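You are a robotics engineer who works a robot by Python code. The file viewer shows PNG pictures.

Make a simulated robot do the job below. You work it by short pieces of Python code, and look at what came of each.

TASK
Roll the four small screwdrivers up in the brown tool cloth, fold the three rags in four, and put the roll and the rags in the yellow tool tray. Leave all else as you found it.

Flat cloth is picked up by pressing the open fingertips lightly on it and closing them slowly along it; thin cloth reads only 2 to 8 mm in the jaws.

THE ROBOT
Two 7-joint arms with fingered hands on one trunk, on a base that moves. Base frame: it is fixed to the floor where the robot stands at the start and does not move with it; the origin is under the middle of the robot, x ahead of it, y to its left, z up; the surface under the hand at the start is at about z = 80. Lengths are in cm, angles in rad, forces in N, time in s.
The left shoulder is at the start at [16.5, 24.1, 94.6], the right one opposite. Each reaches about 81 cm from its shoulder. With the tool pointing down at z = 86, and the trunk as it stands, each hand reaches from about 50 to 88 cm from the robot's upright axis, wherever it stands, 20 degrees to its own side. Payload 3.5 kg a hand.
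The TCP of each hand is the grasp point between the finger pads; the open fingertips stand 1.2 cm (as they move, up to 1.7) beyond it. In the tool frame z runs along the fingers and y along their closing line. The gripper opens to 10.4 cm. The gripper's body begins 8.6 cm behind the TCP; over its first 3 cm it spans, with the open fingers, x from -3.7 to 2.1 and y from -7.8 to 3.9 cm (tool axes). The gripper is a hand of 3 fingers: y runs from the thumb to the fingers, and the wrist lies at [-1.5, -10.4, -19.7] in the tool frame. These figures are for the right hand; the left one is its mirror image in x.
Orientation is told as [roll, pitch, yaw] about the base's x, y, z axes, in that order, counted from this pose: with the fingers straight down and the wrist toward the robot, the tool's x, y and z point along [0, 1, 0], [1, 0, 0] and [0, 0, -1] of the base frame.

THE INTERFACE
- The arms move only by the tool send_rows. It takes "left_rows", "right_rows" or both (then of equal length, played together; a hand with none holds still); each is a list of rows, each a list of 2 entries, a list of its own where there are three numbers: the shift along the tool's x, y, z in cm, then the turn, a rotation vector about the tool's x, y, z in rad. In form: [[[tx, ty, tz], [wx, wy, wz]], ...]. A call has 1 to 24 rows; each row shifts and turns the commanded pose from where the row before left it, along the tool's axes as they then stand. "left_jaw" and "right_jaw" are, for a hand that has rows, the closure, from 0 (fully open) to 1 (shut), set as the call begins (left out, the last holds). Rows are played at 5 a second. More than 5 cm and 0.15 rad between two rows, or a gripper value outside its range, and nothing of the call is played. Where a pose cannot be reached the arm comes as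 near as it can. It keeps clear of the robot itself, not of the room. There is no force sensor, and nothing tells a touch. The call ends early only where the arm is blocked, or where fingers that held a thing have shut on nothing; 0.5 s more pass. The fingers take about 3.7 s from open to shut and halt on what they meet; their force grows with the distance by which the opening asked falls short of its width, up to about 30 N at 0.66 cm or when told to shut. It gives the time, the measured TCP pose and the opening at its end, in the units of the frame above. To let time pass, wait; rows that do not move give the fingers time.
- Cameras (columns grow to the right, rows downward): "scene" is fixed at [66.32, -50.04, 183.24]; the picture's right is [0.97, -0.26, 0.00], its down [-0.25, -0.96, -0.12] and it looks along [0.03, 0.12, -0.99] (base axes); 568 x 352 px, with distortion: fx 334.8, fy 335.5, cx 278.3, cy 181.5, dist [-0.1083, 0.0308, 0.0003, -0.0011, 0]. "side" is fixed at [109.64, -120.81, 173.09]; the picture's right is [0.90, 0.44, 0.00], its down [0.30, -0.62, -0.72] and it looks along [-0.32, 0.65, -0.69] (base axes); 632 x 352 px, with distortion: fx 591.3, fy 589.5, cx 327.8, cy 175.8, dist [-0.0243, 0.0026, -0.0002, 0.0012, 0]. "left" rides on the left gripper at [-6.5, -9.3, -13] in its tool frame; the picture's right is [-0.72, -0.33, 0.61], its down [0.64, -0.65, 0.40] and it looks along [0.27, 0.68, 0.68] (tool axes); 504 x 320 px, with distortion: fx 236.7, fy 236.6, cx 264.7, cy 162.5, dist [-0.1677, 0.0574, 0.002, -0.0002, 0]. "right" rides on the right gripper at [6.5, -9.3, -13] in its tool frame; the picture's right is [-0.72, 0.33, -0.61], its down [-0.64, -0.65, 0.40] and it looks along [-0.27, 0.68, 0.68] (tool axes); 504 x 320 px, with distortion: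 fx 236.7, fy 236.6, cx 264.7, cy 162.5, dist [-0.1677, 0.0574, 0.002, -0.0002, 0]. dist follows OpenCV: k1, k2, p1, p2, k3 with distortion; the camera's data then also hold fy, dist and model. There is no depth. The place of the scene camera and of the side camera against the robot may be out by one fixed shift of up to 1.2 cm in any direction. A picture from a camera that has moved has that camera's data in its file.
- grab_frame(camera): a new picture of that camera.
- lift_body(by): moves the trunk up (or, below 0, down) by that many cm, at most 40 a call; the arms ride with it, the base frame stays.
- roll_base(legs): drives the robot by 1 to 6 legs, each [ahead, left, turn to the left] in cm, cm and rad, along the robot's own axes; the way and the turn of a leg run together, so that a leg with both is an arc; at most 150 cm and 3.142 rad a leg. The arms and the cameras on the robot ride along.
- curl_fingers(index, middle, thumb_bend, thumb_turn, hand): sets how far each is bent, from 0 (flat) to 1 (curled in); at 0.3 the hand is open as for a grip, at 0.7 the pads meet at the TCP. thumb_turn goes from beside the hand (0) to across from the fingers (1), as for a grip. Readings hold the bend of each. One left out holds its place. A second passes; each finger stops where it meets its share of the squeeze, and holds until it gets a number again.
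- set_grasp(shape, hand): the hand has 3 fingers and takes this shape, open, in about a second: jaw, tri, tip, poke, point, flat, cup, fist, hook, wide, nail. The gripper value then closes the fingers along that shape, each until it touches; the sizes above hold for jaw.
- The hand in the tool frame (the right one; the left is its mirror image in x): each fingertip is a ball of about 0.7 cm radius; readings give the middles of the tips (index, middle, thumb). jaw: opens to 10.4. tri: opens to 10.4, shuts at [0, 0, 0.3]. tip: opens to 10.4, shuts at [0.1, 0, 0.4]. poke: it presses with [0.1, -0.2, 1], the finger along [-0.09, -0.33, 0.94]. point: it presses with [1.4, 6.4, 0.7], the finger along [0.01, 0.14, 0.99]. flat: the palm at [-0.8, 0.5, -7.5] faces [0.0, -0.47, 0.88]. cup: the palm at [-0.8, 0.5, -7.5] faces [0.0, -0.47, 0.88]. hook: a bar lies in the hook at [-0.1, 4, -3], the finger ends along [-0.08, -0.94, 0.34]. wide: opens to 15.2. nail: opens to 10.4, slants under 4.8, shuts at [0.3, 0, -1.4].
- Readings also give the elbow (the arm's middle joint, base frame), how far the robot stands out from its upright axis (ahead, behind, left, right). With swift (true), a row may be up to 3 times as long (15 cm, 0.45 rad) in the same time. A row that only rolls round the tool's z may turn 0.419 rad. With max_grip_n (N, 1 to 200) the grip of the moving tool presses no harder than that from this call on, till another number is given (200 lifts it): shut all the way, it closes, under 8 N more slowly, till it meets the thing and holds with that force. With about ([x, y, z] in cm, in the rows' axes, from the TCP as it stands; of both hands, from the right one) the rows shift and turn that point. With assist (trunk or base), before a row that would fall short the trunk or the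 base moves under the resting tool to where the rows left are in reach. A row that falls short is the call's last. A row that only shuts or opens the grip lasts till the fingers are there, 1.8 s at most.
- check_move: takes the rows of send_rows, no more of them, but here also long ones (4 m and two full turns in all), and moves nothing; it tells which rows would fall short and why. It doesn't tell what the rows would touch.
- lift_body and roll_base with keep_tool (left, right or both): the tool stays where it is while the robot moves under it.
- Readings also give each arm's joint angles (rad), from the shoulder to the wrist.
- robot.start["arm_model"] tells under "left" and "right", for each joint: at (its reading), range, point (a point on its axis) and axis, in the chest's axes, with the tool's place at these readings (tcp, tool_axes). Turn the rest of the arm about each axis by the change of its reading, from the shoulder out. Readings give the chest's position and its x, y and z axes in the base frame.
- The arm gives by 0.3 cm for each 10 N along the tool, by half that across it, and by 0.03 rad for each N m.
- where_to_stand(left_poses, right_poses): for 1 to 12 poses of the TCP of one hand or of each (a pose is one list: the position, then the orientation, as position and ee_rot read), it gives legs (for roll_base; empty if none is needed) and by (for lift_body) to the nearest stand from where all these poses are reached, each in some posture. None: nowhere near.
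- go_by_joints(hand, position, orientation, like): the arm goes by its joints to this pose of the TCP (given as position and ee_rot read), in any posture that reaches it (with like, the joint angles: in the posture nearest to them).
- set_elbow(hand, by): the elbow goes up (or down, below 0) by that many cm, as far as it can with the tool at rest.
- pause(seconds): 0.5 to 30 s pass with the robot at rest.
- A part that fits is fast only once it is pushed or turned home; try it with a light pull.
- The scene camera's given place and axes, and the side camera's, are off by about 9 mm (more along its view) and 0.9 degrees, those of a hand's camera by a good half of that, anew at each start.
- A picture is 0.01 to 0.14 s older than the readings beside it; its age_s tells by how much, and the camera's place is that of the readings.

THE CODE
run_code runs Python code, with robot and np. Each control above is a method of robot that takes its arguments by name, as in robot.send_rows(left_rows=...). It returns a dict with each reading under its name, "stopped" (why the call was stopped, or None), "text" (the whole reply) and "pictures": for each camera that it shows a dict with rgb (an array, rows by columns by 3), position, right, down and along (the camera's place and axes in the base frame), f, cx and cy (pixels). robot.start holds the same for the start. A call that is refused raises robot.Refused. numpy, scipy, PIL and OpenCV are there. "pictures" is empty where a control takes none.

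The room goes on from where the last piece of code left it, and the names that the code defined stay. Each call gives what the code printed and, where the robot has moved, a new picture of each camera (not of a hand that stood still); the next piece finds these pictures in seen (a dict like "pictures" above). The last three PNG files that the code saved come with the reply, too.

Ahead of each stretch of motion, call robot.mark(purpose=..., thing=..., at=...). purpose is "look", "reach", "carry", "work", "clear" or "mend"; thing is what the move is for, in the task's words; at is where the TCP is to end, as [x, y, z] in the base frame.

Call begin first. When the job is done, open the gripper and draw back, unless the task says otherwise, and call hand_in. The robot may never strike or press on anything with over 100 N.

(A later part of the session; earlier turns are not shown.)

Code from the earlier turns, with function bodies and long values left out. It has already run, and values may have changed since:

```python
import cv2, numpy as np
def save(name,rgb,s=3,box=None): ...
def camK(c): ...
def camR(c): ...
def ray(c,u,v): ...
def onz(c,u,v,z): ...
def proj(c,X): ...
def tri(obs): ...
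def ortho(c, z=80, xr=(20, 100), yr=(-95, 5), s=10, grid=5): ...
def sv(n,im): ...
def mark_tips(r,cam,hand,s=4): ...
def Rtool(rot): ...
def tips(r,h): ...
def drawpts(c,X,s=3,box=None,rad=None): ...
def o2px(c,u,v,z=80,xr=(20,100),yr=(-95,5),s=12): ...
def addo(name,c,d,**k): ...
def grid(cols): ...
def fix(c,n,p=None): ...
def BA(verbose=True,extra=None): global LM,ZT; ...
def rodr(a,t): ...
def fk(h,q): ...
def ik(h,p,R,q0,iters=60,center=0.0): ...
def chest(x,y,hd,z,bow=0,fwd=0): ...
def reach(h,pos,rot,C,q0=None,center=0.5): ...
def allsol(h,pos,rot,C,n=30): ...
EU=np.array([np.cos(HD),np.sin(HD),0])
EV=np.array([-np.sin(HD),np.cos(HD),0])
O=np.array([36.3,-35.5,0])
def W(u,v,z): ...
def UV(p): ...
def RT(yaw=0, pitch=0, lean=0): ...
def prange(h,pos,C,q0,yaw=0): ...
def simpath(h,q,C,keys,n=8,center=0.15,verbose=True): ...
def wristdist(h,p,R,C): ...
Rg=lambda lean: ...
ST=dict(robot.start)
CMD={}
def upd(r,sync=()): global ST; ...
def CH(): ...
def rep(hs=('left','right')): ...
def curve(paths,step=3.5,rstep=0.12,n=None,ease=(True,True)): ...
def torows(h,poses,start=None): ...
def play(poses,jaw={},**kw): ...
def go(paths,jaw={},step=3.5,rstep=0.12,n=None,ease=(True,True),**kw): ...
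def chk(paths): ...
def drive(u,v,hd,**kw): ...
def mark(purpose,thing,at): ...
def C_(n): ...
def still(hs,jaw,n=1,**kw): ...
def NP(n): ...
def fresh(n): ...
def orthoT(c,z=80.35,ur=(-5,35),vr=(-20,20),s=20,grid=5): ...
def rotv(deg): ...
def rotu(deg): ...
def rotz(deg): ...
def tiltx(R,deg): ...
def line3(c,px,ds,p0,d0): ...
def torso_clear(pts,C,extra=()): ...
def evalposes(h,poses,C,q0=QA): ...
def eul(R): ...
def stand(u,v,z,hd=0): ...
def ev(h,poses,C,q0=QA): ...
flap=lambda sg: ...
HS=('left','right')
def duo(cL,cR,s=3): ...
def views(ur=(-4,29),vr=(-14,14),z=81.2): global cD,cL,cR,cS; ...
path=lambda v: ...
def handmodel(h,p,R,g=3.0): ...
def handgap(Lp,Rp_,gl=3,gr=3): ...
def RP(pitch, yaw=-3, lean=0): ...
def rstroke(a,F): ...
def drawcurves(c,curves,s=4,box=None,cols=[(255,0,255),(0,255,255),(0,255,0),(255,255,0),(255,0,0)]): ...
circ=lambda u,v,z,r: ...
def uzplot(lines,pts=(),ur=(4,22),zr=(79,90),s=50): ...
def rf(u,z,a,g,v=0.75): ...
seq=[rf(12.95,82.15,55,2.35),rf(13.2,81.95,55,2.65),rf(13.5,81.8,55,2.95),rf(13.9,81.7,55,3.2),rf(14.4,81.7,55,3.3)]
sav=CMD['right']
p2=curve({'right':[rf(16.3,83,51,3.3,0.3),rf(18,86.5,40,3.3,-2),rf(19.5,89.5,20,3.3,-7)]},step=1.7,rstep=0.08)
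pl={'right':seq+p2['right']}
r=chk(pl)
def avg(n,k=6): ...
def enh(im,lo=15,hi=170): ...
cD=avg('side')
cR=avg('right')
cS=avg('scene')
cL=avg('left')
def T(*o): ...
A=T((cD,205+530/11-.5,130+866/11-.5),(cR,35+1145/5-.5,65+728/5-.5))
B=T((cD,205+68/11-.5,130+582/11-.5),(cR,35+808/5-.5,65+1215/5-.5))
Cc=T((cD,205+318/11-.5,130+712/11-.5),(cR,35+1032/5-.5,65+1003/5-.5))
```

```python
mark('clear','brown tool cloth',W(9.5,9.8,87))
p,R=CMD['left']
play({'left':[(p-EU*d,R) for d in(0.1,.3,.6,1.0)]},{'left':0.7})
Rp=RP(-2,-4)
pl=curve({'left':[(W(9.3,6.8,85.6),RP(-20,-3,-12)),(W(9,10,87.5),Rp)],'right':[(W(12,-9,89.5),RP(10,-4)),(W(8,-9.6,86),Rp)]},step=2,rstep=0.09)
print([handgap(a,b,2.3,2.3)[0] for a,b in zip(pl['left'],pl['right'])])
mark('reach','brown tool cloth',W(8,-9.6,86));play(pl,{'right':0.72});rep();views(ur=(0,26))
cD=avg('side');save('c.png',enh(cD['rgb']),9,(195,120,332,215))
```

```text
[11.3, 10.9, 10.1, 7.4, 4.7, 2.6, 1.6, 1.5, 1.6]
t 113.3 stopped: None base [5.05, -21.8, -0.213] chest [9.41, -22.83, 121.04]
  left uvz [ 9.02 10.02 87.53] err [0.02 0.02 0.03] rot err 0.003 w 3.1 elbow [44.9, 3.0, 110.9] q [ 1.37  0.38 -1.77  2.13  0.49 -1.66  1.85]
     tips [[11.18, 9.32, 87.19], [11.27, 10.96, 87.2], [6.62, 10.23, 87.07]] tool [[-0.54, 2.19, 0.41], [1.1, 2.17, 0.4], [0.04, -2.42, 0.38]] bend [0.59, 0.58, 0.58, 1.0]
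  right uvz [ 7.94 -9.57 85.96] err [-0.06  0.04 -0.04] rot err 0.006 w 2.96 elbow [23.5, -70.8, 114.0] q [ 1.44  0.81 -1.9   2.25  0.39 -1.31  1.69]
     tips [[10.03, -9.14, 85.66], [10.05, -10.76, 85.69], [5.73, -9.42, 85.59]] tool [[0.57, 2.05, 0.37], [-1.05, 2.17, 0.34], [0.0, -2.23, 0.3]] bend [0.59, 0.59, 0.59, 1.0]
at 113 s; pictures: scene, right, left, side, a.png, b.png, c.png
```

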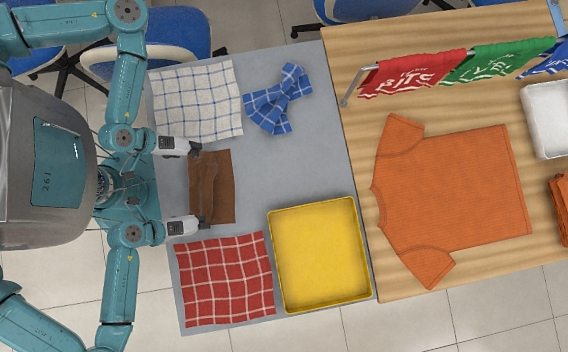

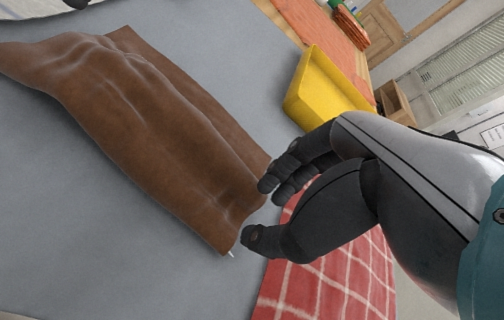

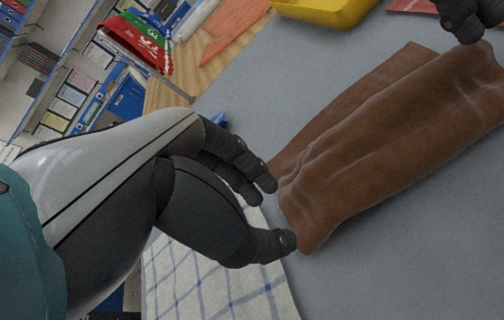

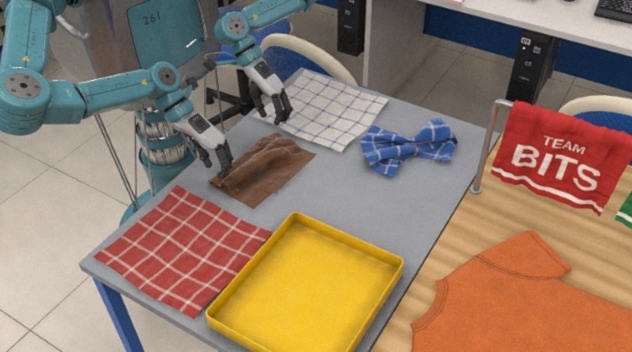

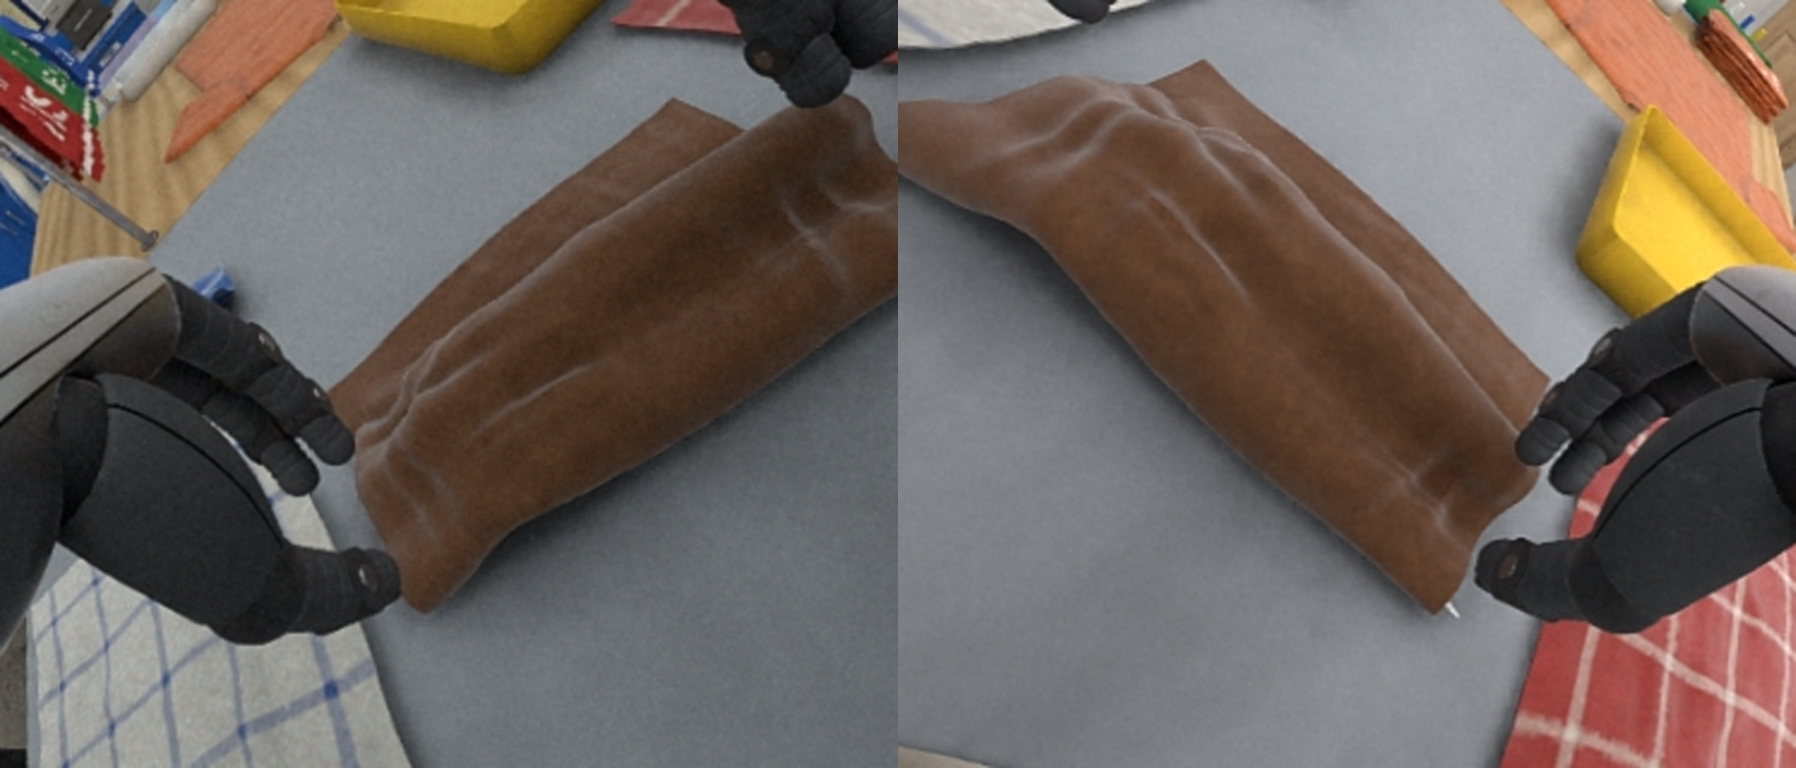

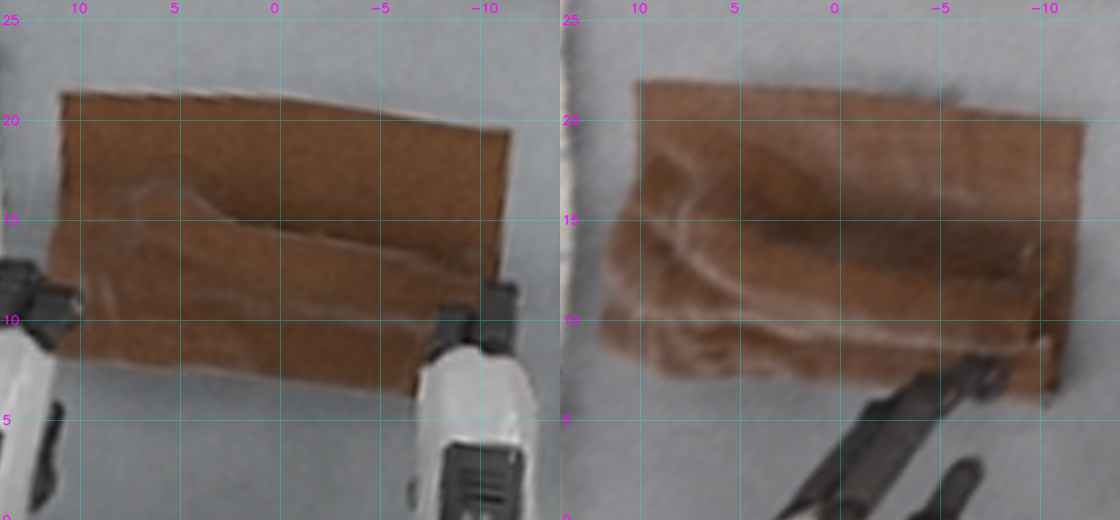

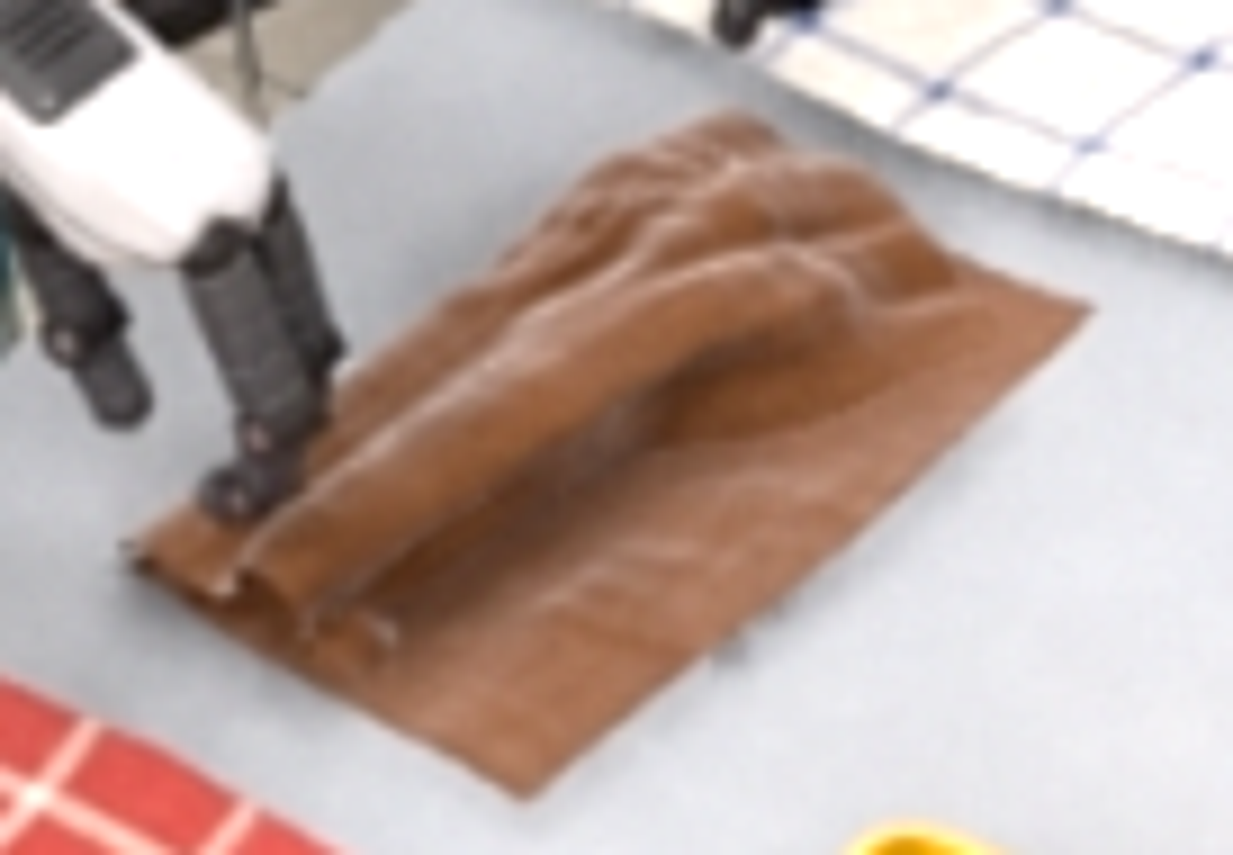

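```python
from scipy.ndimage import gaussian_filter as gf
def warp(c,z,ur,vr,s,img=None):
    Wd=int((vr[1]-vr[0])*s);H=int((ur[1]-ur[0])*s)
    V,U=np.meshgrid(vr[1]-(np.arange(Wd)+.5)/s,ur[1]-(np.arange(H)+.5)/s)
    X=O+U[...,None]*EU+V[...,None]*EV+np.array([0,0,z]);uv=proj(c,X).astype(np.float32)
    return cv2.remap(c['rgb'] if img is None else img,uv[...,0],uv[...,1],cv2.INTER_CUBIC)
def sweep(ca,cb,ur,vr,zs,s=12,win=6,hp=2.5):
    f=lambda c:(lambda g:(g-gf(g,hp)).astype(np.float32))(np.log(c['rgb'].astype(float).sum(2)+20))
    ga,gb=f(ca),f(cb);sc=[]
    for z in zs:
        a=np.clip(warp(ca,z,ur,vr,s,ga),-.04,.04);b=np.clip(warp(cb,z,ur,vr,s,gb),-.04,.04)
        sc.append(gf(a*b,win)/np.sqrt(gf(a*a,win)*gf(b*b,win)+1e-12))
    sc=gf(np.array(sc),(1,0,0));return np.array(zs)[sc.argmax(0)],sc.max(0)
def showz(Z,Q,ur,vr,s=12,k=3,zr=(80,86),thr=0.2):
    im=cv2.applyColorMap((np.clip((Z-zr[0])/(zr[1]-zr[0]),0,1)*255).astype(np.uint8),cv2.COLORMAP_TURBO)[...,::-1].copy();im[Q<thr]=40
    im=cv2.resize(im,None,fx=k,fy=k,interpolation=cv2.INTER_NEAREST)
    for u in range(int(ur[0])+1,int(ur[1]),2):
        cv2.putText(im,'u%d'%u,(2,int((ur[1]-u)*s*k)+4),0,.45,(255,255,255),1)
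        for v in range(int(vr[0])+2,int(vr[1])-1,2):
            i,j=int((ur[1]-u)*s),int((vr[1]-v)*s)
            if Q[i,j]>thr: cv2.putText(im,'%.1f'%(Z[i,j]-80),(j*k-12,i*k+4),0,.42,(0,0,0) if 81<Z[i,j]<85 else (255,255,255),1,cv2.LINE_AA)
    for v in range(int(vr[0])+2,int(vr[1])-1,2): cv2.putText(im,'v%d'%v,(int((vr[1]-v)*s*k)-12,12),0,.45,(255,255,255),1)
    return im
cL=avg('left',10);cR=avg('right',10)
ur=(3,24);vr=(-14,14)
Z,Q=sweep(cL,cR,ur,vr,np.arange(79.6,86.5,.12))
sv('a.png',showz(Z,Q,ur,vr));save('b.png',enh(cL['rgb']),5,(255,30,504,270));save('c.png',enh(cR['rgb']),4,(0,10,290,270))
```

```text
at 113 s; pictures: a.png, b.png, c.png
```

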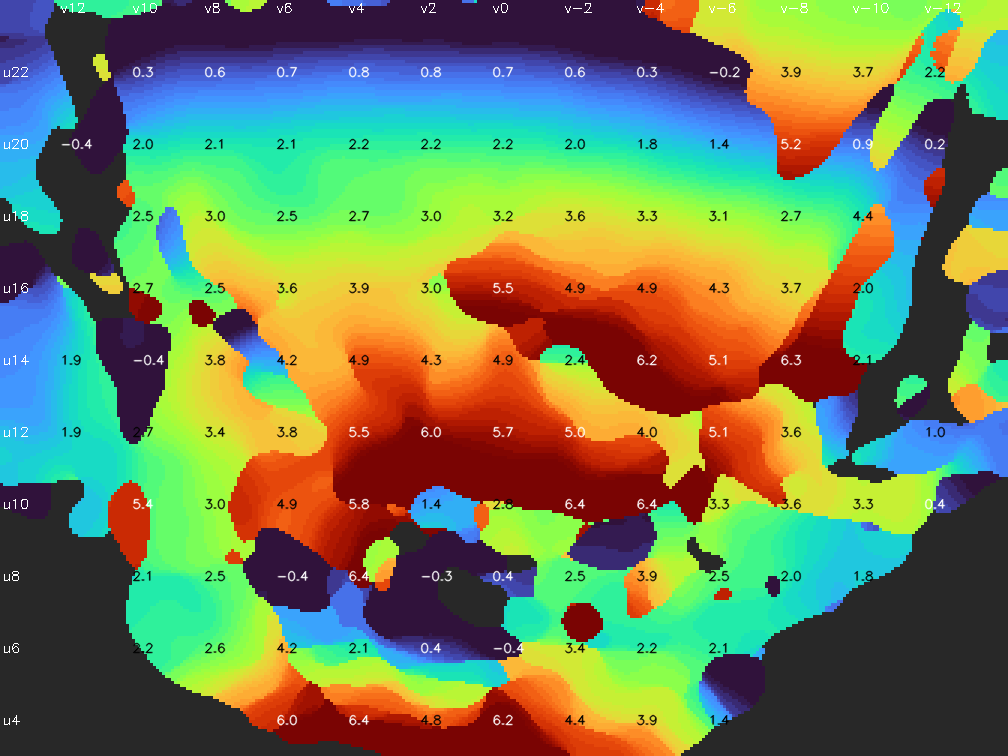

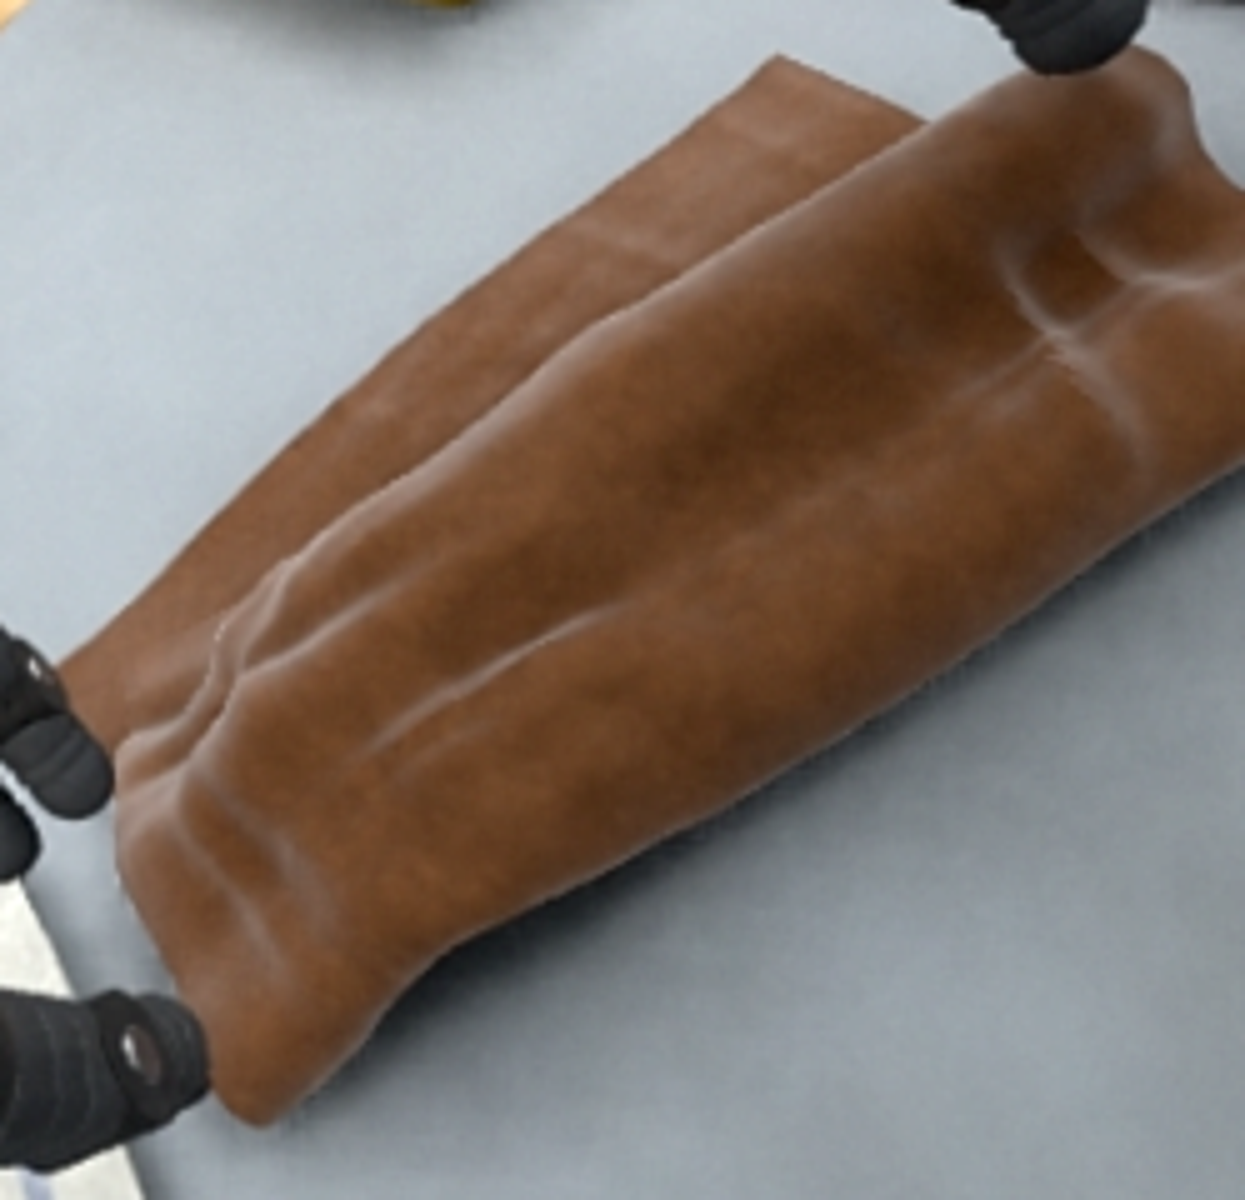

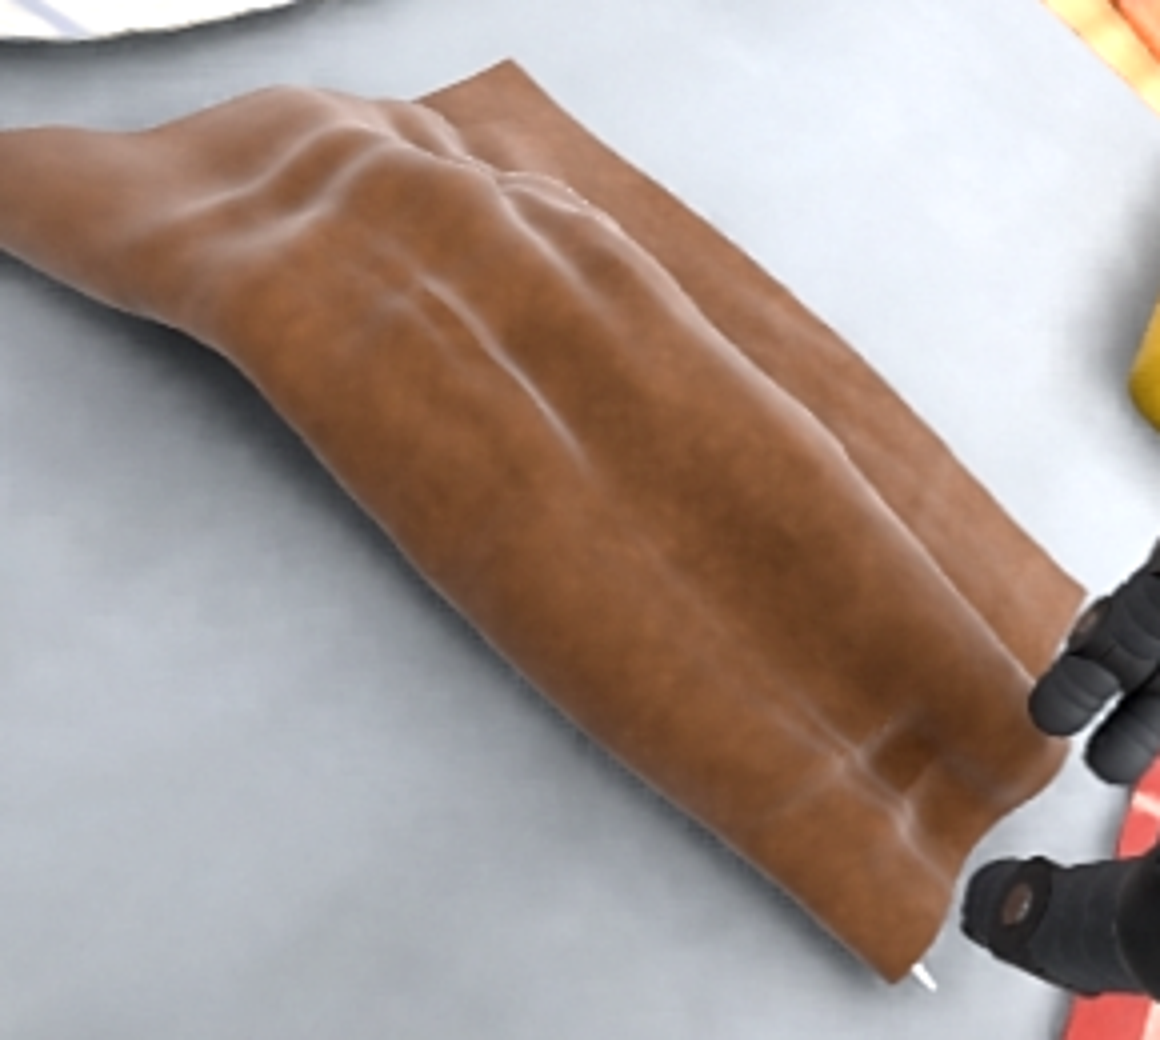

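```python
cS=avg('scene');cD=avg('side')
a=T((cL,255+1150/5-.5,30+50/5-.5),(cR,1068/4-.5,10+752/4-.5),(cD,195+248/9-.5,120+572/9-.5))
b=T((cR,290/4-.5,10+88/4-.5),(cL,255+118/5-.5,30+845/5-.5),(cD,195+835/9-.5,120+160/9-.5))
b2=T((cR,405/4-.5,10+100/4-.5),(cL,255+120/5-.5,30+745/5-.5),(cD,195+905/9-.5,120+215/9-.5))
tp=T((cR,935/4-.5,10+990/4-.5),(cD,195+120/9-.5,120+545/9-.5))
lr=T((cL,255+262/5-.5,30+1125/5-.5),(cD,195+738/9-.5,120+108/9-.5))
sv('a.png',enh(orthoT(cS,82.5,(3,24),(-14,14),s=36)))
sv('b.png',uzplot([(cL,(255+600/5,30+322/5),(255,0,0)),(cR,(835/4,10+440/4),(0,160,0)),(cD,(195+480/9,120+368/9),(200,150,0)),(cD,(195+560/9,120+425/9),(200,100,0)),(cL,(255+870/5,30+715/5),(255,0,0))]))
```

```text
[ 10.79 -10.94  83.4 ] [0.24, 0.36, 0.17]
[13.39 10.7  82.5 ] [0.11, 0.13, 0.19]
[15.92 10.01 81.93] [0.18, 0.19, 0.06]
[  5.67 -10.68  81.42] [0.18, 0.18]
[ 8.3  12.25 80.43] [0.52, 0.52]
(375.0, 94.4) v at z=83: -2.8
(208.75, 120.0) v at z=83: -2.6
(248.33333333333334, 160.88888888888889) v at z=83: -1.8
(257.22222222222223, 167.22222222222223) v at z=83: -2.5
(429.0, 173.0) v at z=83: -0.1
at 113 s; pictures: a.png, b.png
```

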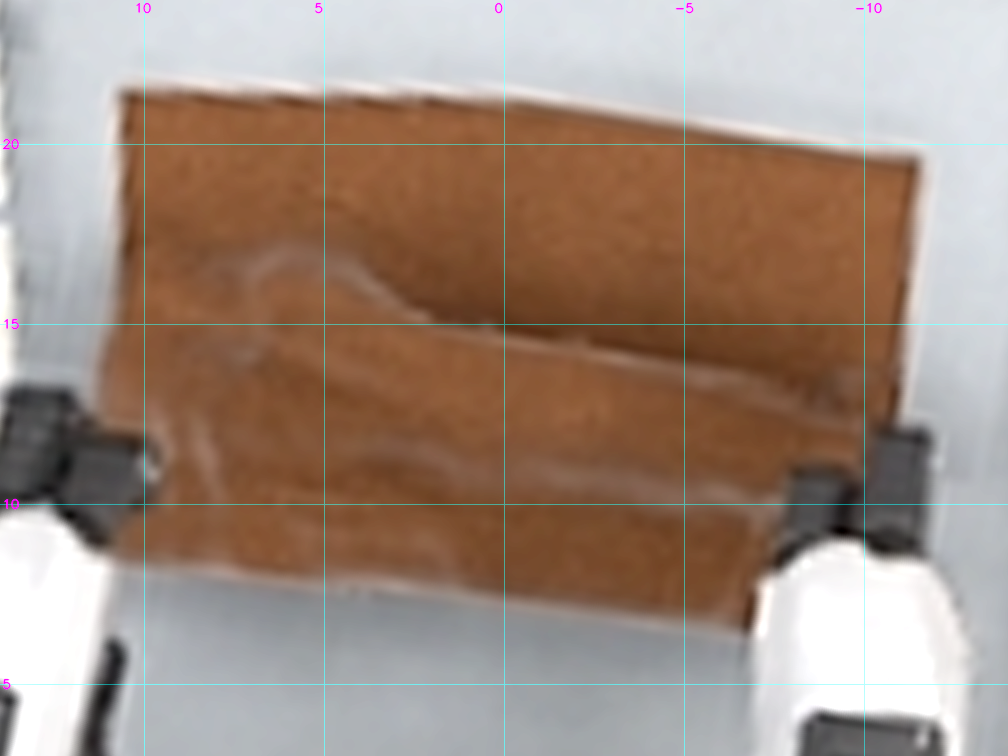

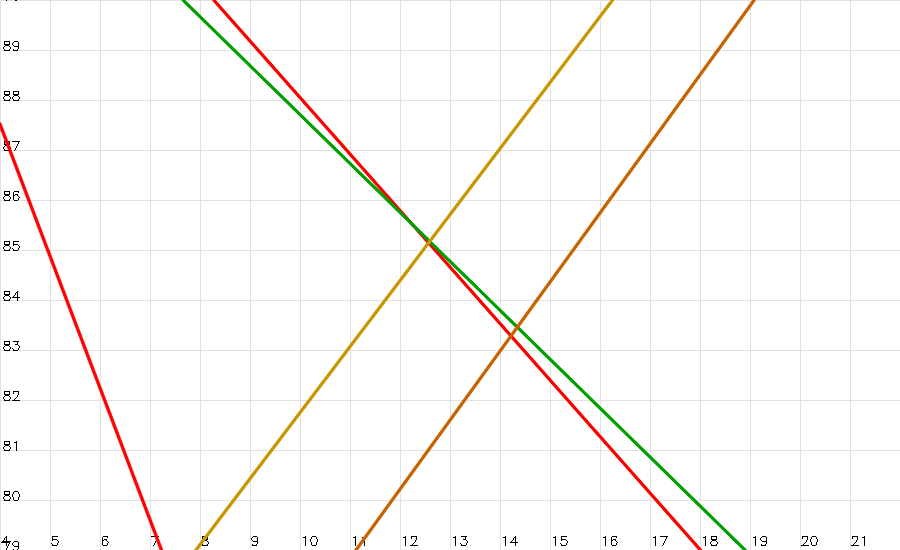

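```python
def RYP(yaw,pitch=0,tx=-3): return rotv(pitch)@tiltx(RT(yaw),tx)
kR=[(W(18,-8.5,85),RYP(81)),(W(18,-8.5,81.15),RYP(81)),(W(28.2,-5.2,82.2),RYP(88,-15)),(W(25,-5.2,86),RYP(88,-15)),(W(16,-5.2,95),RYP(88,-20)),(W(10,-5.2,92),RYP(88,-25)),(W(6,-5.2,85),RYP(88,-30))]
kL=[(W(19.8,8,85),RYP(-91)),(W(19.8,8,81.1),RYP(-91)),(W(28.8,9,82.2),RYP(-92,-15)),(W(25.4,9,86),RYP(-92,-15)),(W(16.4,9,95),RYP(-92,-20)),(W(10.4,9,92),RYP(-92,-25)),(W(6.4,9,85),RYP(-92,-30))]
simpath('right',np.array(ST['right_joint angles']),CH(),[(str(i),*k) for i,k in enumerate(kR)])
simpath('left',np.array(ST['left_joint angles']),CH(),[(str(i),*k) for i,k in enumerate(kL)])
print([handgap(a,b,2,2) for a,b in zip(kL,kR)]);r=chk({'left':kL,'right':kR})
```

```text
right 0 err 0.00 mg 0.31 [ 1.23  0.62 -1.35  1.29  1.84 -1.01 -1.1 ] elbow [ -7.12 -31.82 109.52]
   right 1 err 0.00 mg 0.90 [ 1.03  0.53 -1.1   1.19  1.65 -1.11 -1.16] elbow [ -8.2  -29.56 105.04]
   right 2 err 0.00 mg 0.60 [ 1.16  0.2  -0.97  0.65  1.59 -1.09 -1.64] elbow [ -2.75 -20.66 106.92]
   right 3 err 0.00 mg 0.63 [ 1.11  0.39 -0.99  1.1   1.53 -1.1  -1.35] elbow [ -5.26 -25.99 106.07]
   right 4 err 0.00 mg 0.69 [ 1.09  0.73 -1.01  1.82  1.45 -1.06 -0.91] elbow [-10.45 -34.6  108.42]
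   right 5 err 0.00 mg 0.41 [ 0.94  0.9  -1.06  2.11  1.25 -0.89 -0.79] elbow [-15.47 -37.68 107.55]
   right 6 err 0.00 mg 0.35 [ 0.67  0.95 -1.08  2.17  0.96 -0.68 -0.8 ] elbow [-20.38 -38.18 104.71]
   left 0 err 0.00 mg 0.40 [ 1.27  0.44 -1.44  1.3   1.71 -0.87 -0.82] elbow [  4.14  40.74 109.43]
   left 1 err 0.00 mg 0.76 [ 1.07  0.36 -1.19  1.2   1.52 -0.98 -0.91] elbow [  1.99  39.02 104.59]
   left 2 err 0.00 mg 0.67 [ 1.11  0.26 -1.08  0.95  1.44 -0.91 -1.21] elbow [  2.97  36.18 105.49]
   left 3 err 0.00 mg 0.69 [ 1.1   0.4  -1.09  1.29  1.34 -0.95 -0.94] elbow [  2.4   40.1  105.65]
   left 4 err 0.00 mg 0.59 [ 1.15  0.61 -1.14  1.92  1.12 -1.05 -0.43] elbow [  1.67  46.   108.25]
   left 5 err 0.00 mg 0.34 [ 1.04  0.66 -1.24  2.18  0.79 -1.03 -0.22] elbow [ -0.57  47.7  106.01]
   left 6 err 0.00 mg 0.30 [ 0.76  0.66 -1.28  2.21  0.4  -0.97 -0.2 ] elbow [ -5.48  48.05 100.65]
[(7.8, 5, 5), (7.8, 5, 5), (5.5, 5, 5), (5.5, 5, 5), (5.5, 6, 6), (5.5, 6, 6), (5.5, 5, 5)]
every row is in reach
left fingertips at the last pose, as now bent (base frame): [[42.9, -29.2, 84.4], [44.3, -29.4, 85.3], [44.0, -24.8, 84.7]]
right fingertips at the last pose, as now bent (base frame): [[41.6, -39.0, 84.5], [43.1, -39.1, 85.3], [41.7, -43.4, 84.6]]
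at 113 s; pictures: scene, side
```

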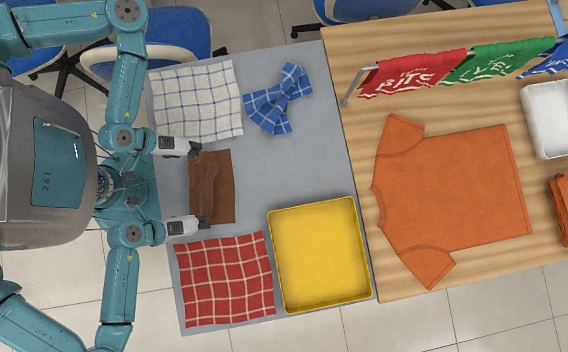

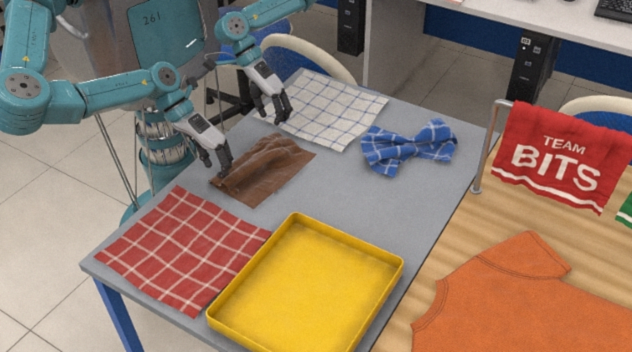

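```python
mark('reach','brown tool cloth',W(18,-8.5,81.15))
go({'left':[(W(14.5,9.5,88),RYP(-50)),(W(19.8,8.1,84.5),RYP(-91))],'right':[(W(13,-9.3,87.7),RYP(42)),(W(18.1,-8.6,84.5),RYP(81))]},jaw={'left':.76,'right':.76},rstep=0.135);rep();views(ur=(0,26))
cL=avg('left');cR=avg('right')
sv('c.png',np.hstack([enh(orthoT(cL,80.4,(8,25),(-14,14),s=28)),enh(orthoT(cR,80.4,(8,25),(-14,14),s=28))]))
```

```text
t 116.7 stopped: None base [5.05, -21.8, -0.213] chest [9.44, -22.83, 120.88]
  left uvz [19.84  8.2  84.55] err [0.05 0.1  0.05] rot err 0.004 w 2.41 elbow [45.7, 4.1, 113.9] q [ 1.48  0.42 -1.81  1.29  2.05 -0.68 -0.93]
     tips [[19.23, 6.37, 84.28], [20.88, 6.31, 84.26], [19.91, 10.15, 84.1]] tool [[-0.57, 1.83, 0.37], [1.08, 1.86, 0.38], [0.04, -1.97, 0.35]] bend [0.61, 0.61, 0.61, 1.0]
  right uvz [18.05 -8.44 84.47] err [-0.04  0.17 -0.03] rot err 0.005 w 2.38 elbow [28.4, -66.7, 114.7] q [ 1.5   0.6  -1.83  1.28  2.24 -0.8  -1.25]
     tips [[17.73, -6.28, 84.17], [19.48, -6.55, 84.21], [17.72, -10.43, 84.07]] tool [[0.64, 2.07, 0.41], [-1.13, 2.07, 0.37], [0.02, -2.04, 0.29]] bend [0.6, 0.6, 0.61, 1.0]
at 117 s; pictures: scene, right, left, side, a.png, b.png, c.png
```

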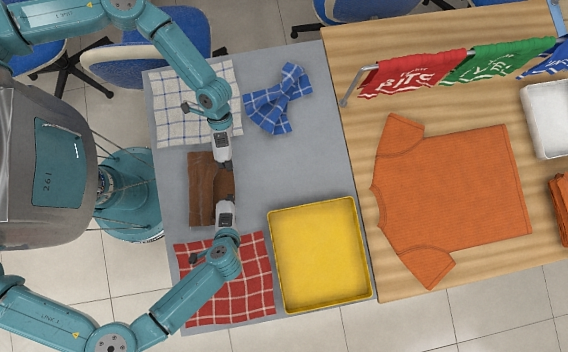

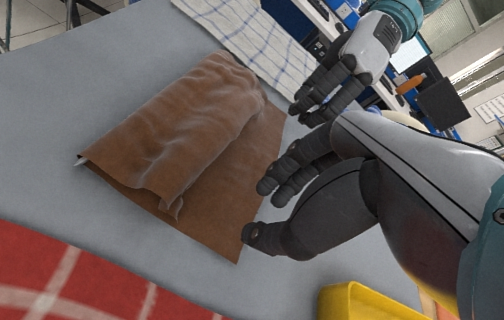

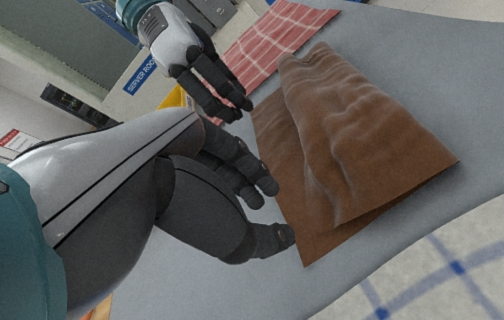

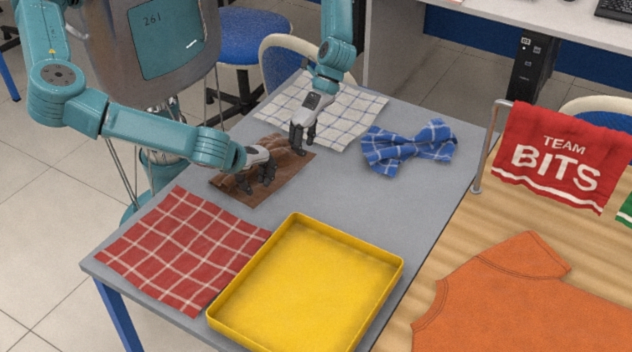

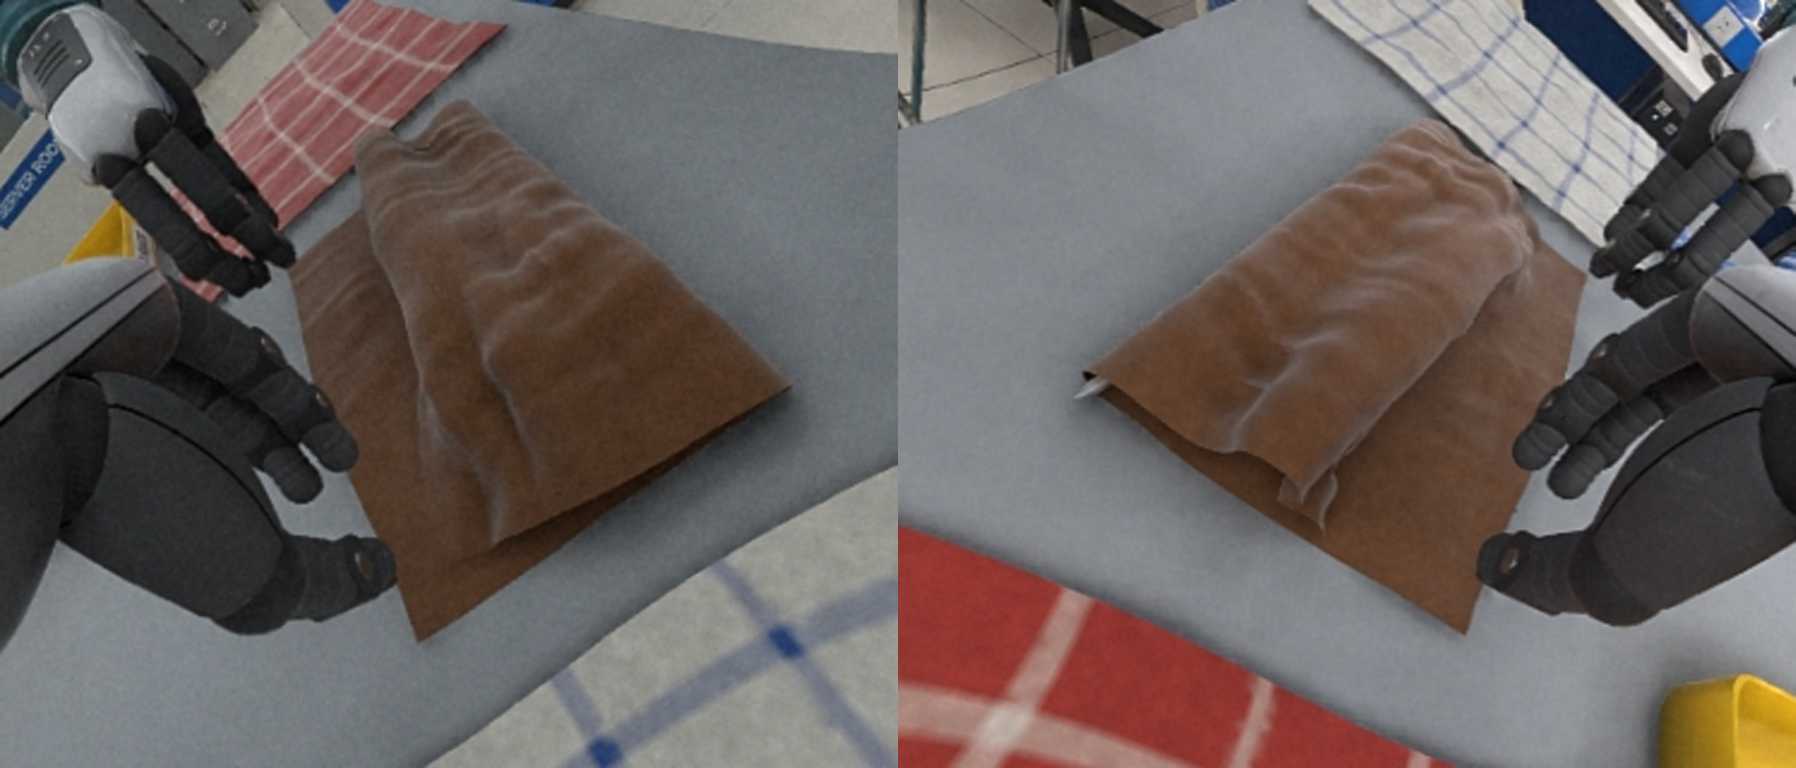

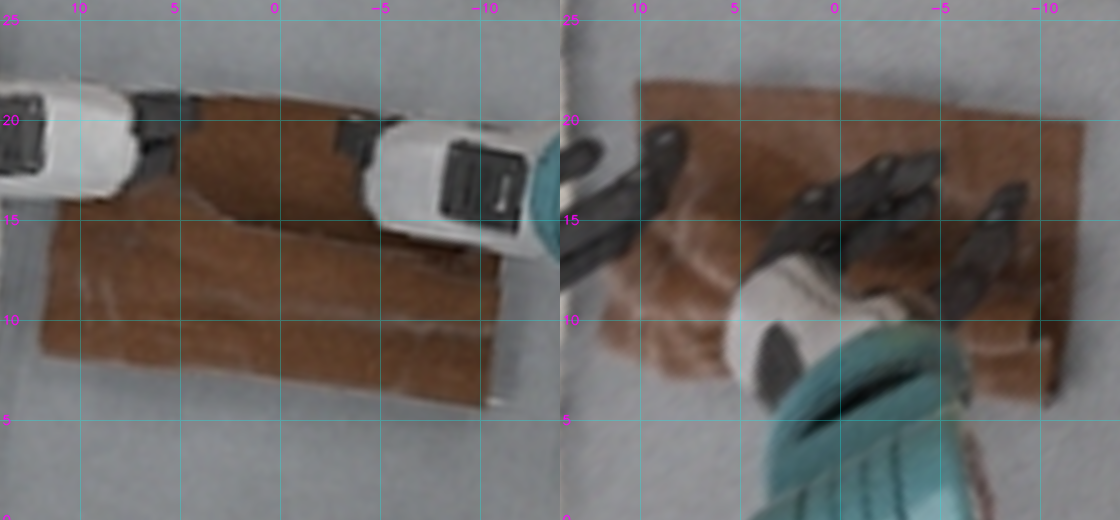

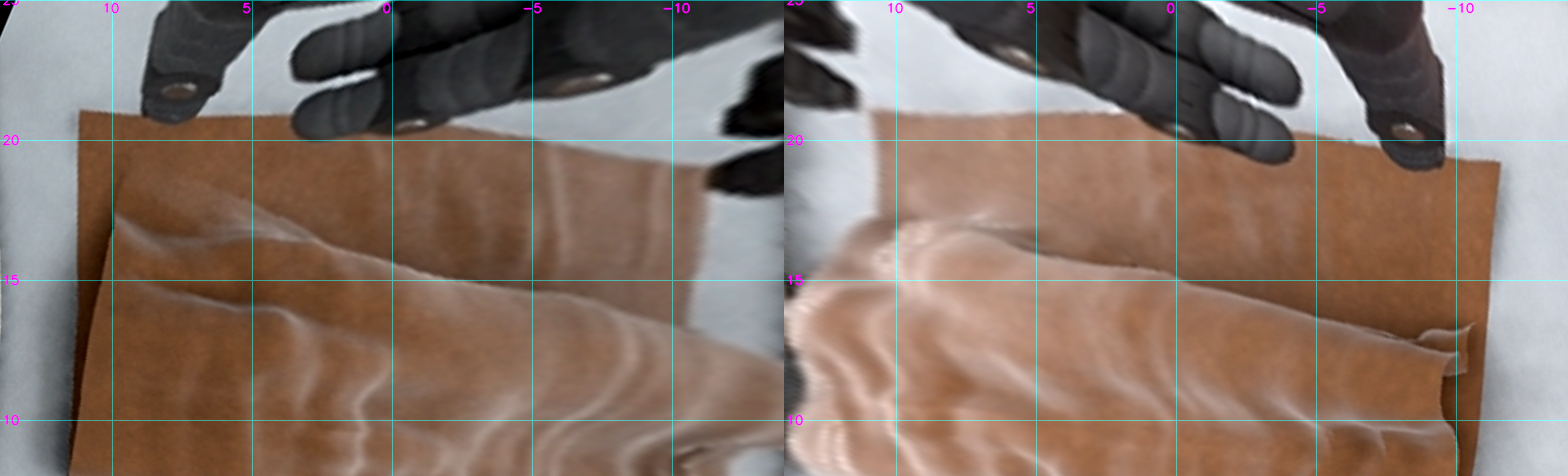

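```python
def pinch(hs,comp=1.0,n=6,force=15):
    prof=np.minimum(1,np.arange(1,n+1)/(n-1.5))
    play({h:[(CMD[h][0]+CMD[h][1][:,1]*[1,1,0]*comp*f,CMD[h][1]) for f in prof] for h in hs},{h:1 for h in hs},max_grip_n=force)
go({'left':[(W(20.05,8.15,81.07),RYP(-91))],'right':[(W(18.3,-8.7,81.15),RYP(81))]},n=5);rep()
mark('work','brown tool cloth',W(18.45,-7.7,81.15))
pinch(HS);rep();views(ur=(0,26))
```

```text
t 117.9 stopped: None base [5.05, -21.8, -0.213] chest [9.35, -22.8, 120.9]
  left uvz [20.03  8.17 81.34] err [-0.02  0.02  0.27] rot err 0.004 w 2.41 elbow [45.2, 3.1, 111.5] q [ 1.4   0.39 -1.78  1.19  2.05 -0.68 -1.  ]
     tips [[19.43, 6.33, 81.07], [21.08, 6.27, 81.05], [20.1, 10.12, 80.89]] tool [[-0.57, 1.83, 0.37], [1.08, 1.86, 0.38], [0.04, -1.97, 0.35]] bend [0.61, 0.61, 0.61, 1.0]
  right uvz [18.32 -8.61 81.42] err [0.02 0.09 0.27] rot err 0.003 w 2.38 elbow [28.7, -65.6, 112.6] q [ 1.42  0.56 -1.8   1.18  2.24 -0.8  -1.32]
     tips [[18.01, -6.44, 81.11], [19.75, -6.72, 81.16], [17.98, -10.6, 81.03]] tool [[0.64, 2.07, 0.41], [-1.13, 2.07, 0.37], [0.02, -2.04, 0.29]] bend [0.6, 0.6, 0.61, 1.0]
t 119.5 stopped: None base [5.05, -21.8, -0.213] chest [9.37, -22.82, 120.88]
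  left uvz [20.08  7.18 81.36] err [0.05 0.02 0.29] rot err 0.004 w 0.0 elbow [45.2, 2.3, 111.4] q [ 1.4   0.36 -1.77  1.17  2.04 -0.68 -0.99]
     tips [[19.41, 6.72, 80.92], [21.15, 7.05, 80.9], [20.14, 7.79, 80.97]] tool [[-0.66, 0.45, 0.47], [1.07, 0.09, 0.46], [0.05, -0.63, 0.36]] bend [0.69, 0.71, 0.7, 1.0]
  right uvz [18.47 -7.63 81.41] err [0.02 0.08 0.26] rot err 0.003 w 0.0 elbow [29.0, -65.1, 112.5] q [ 1.42  0.55 -1.8   1.18  2.23 -0.79 -1.3 ]
     tips [[17.97, -7.39, 81.07], [19.61, -7.55, 80.99], [18.43, -8.31, 81.01]] tool [[0.53, 0.14, 0.35], [-1.12, 0.23, 0.43], [-0.07, -0.7, 0.36]] bend [0.7, 0.71, 0.7, 1.0]
at 120 s; pictures: scene, right, left, side, a.png, b.png
```

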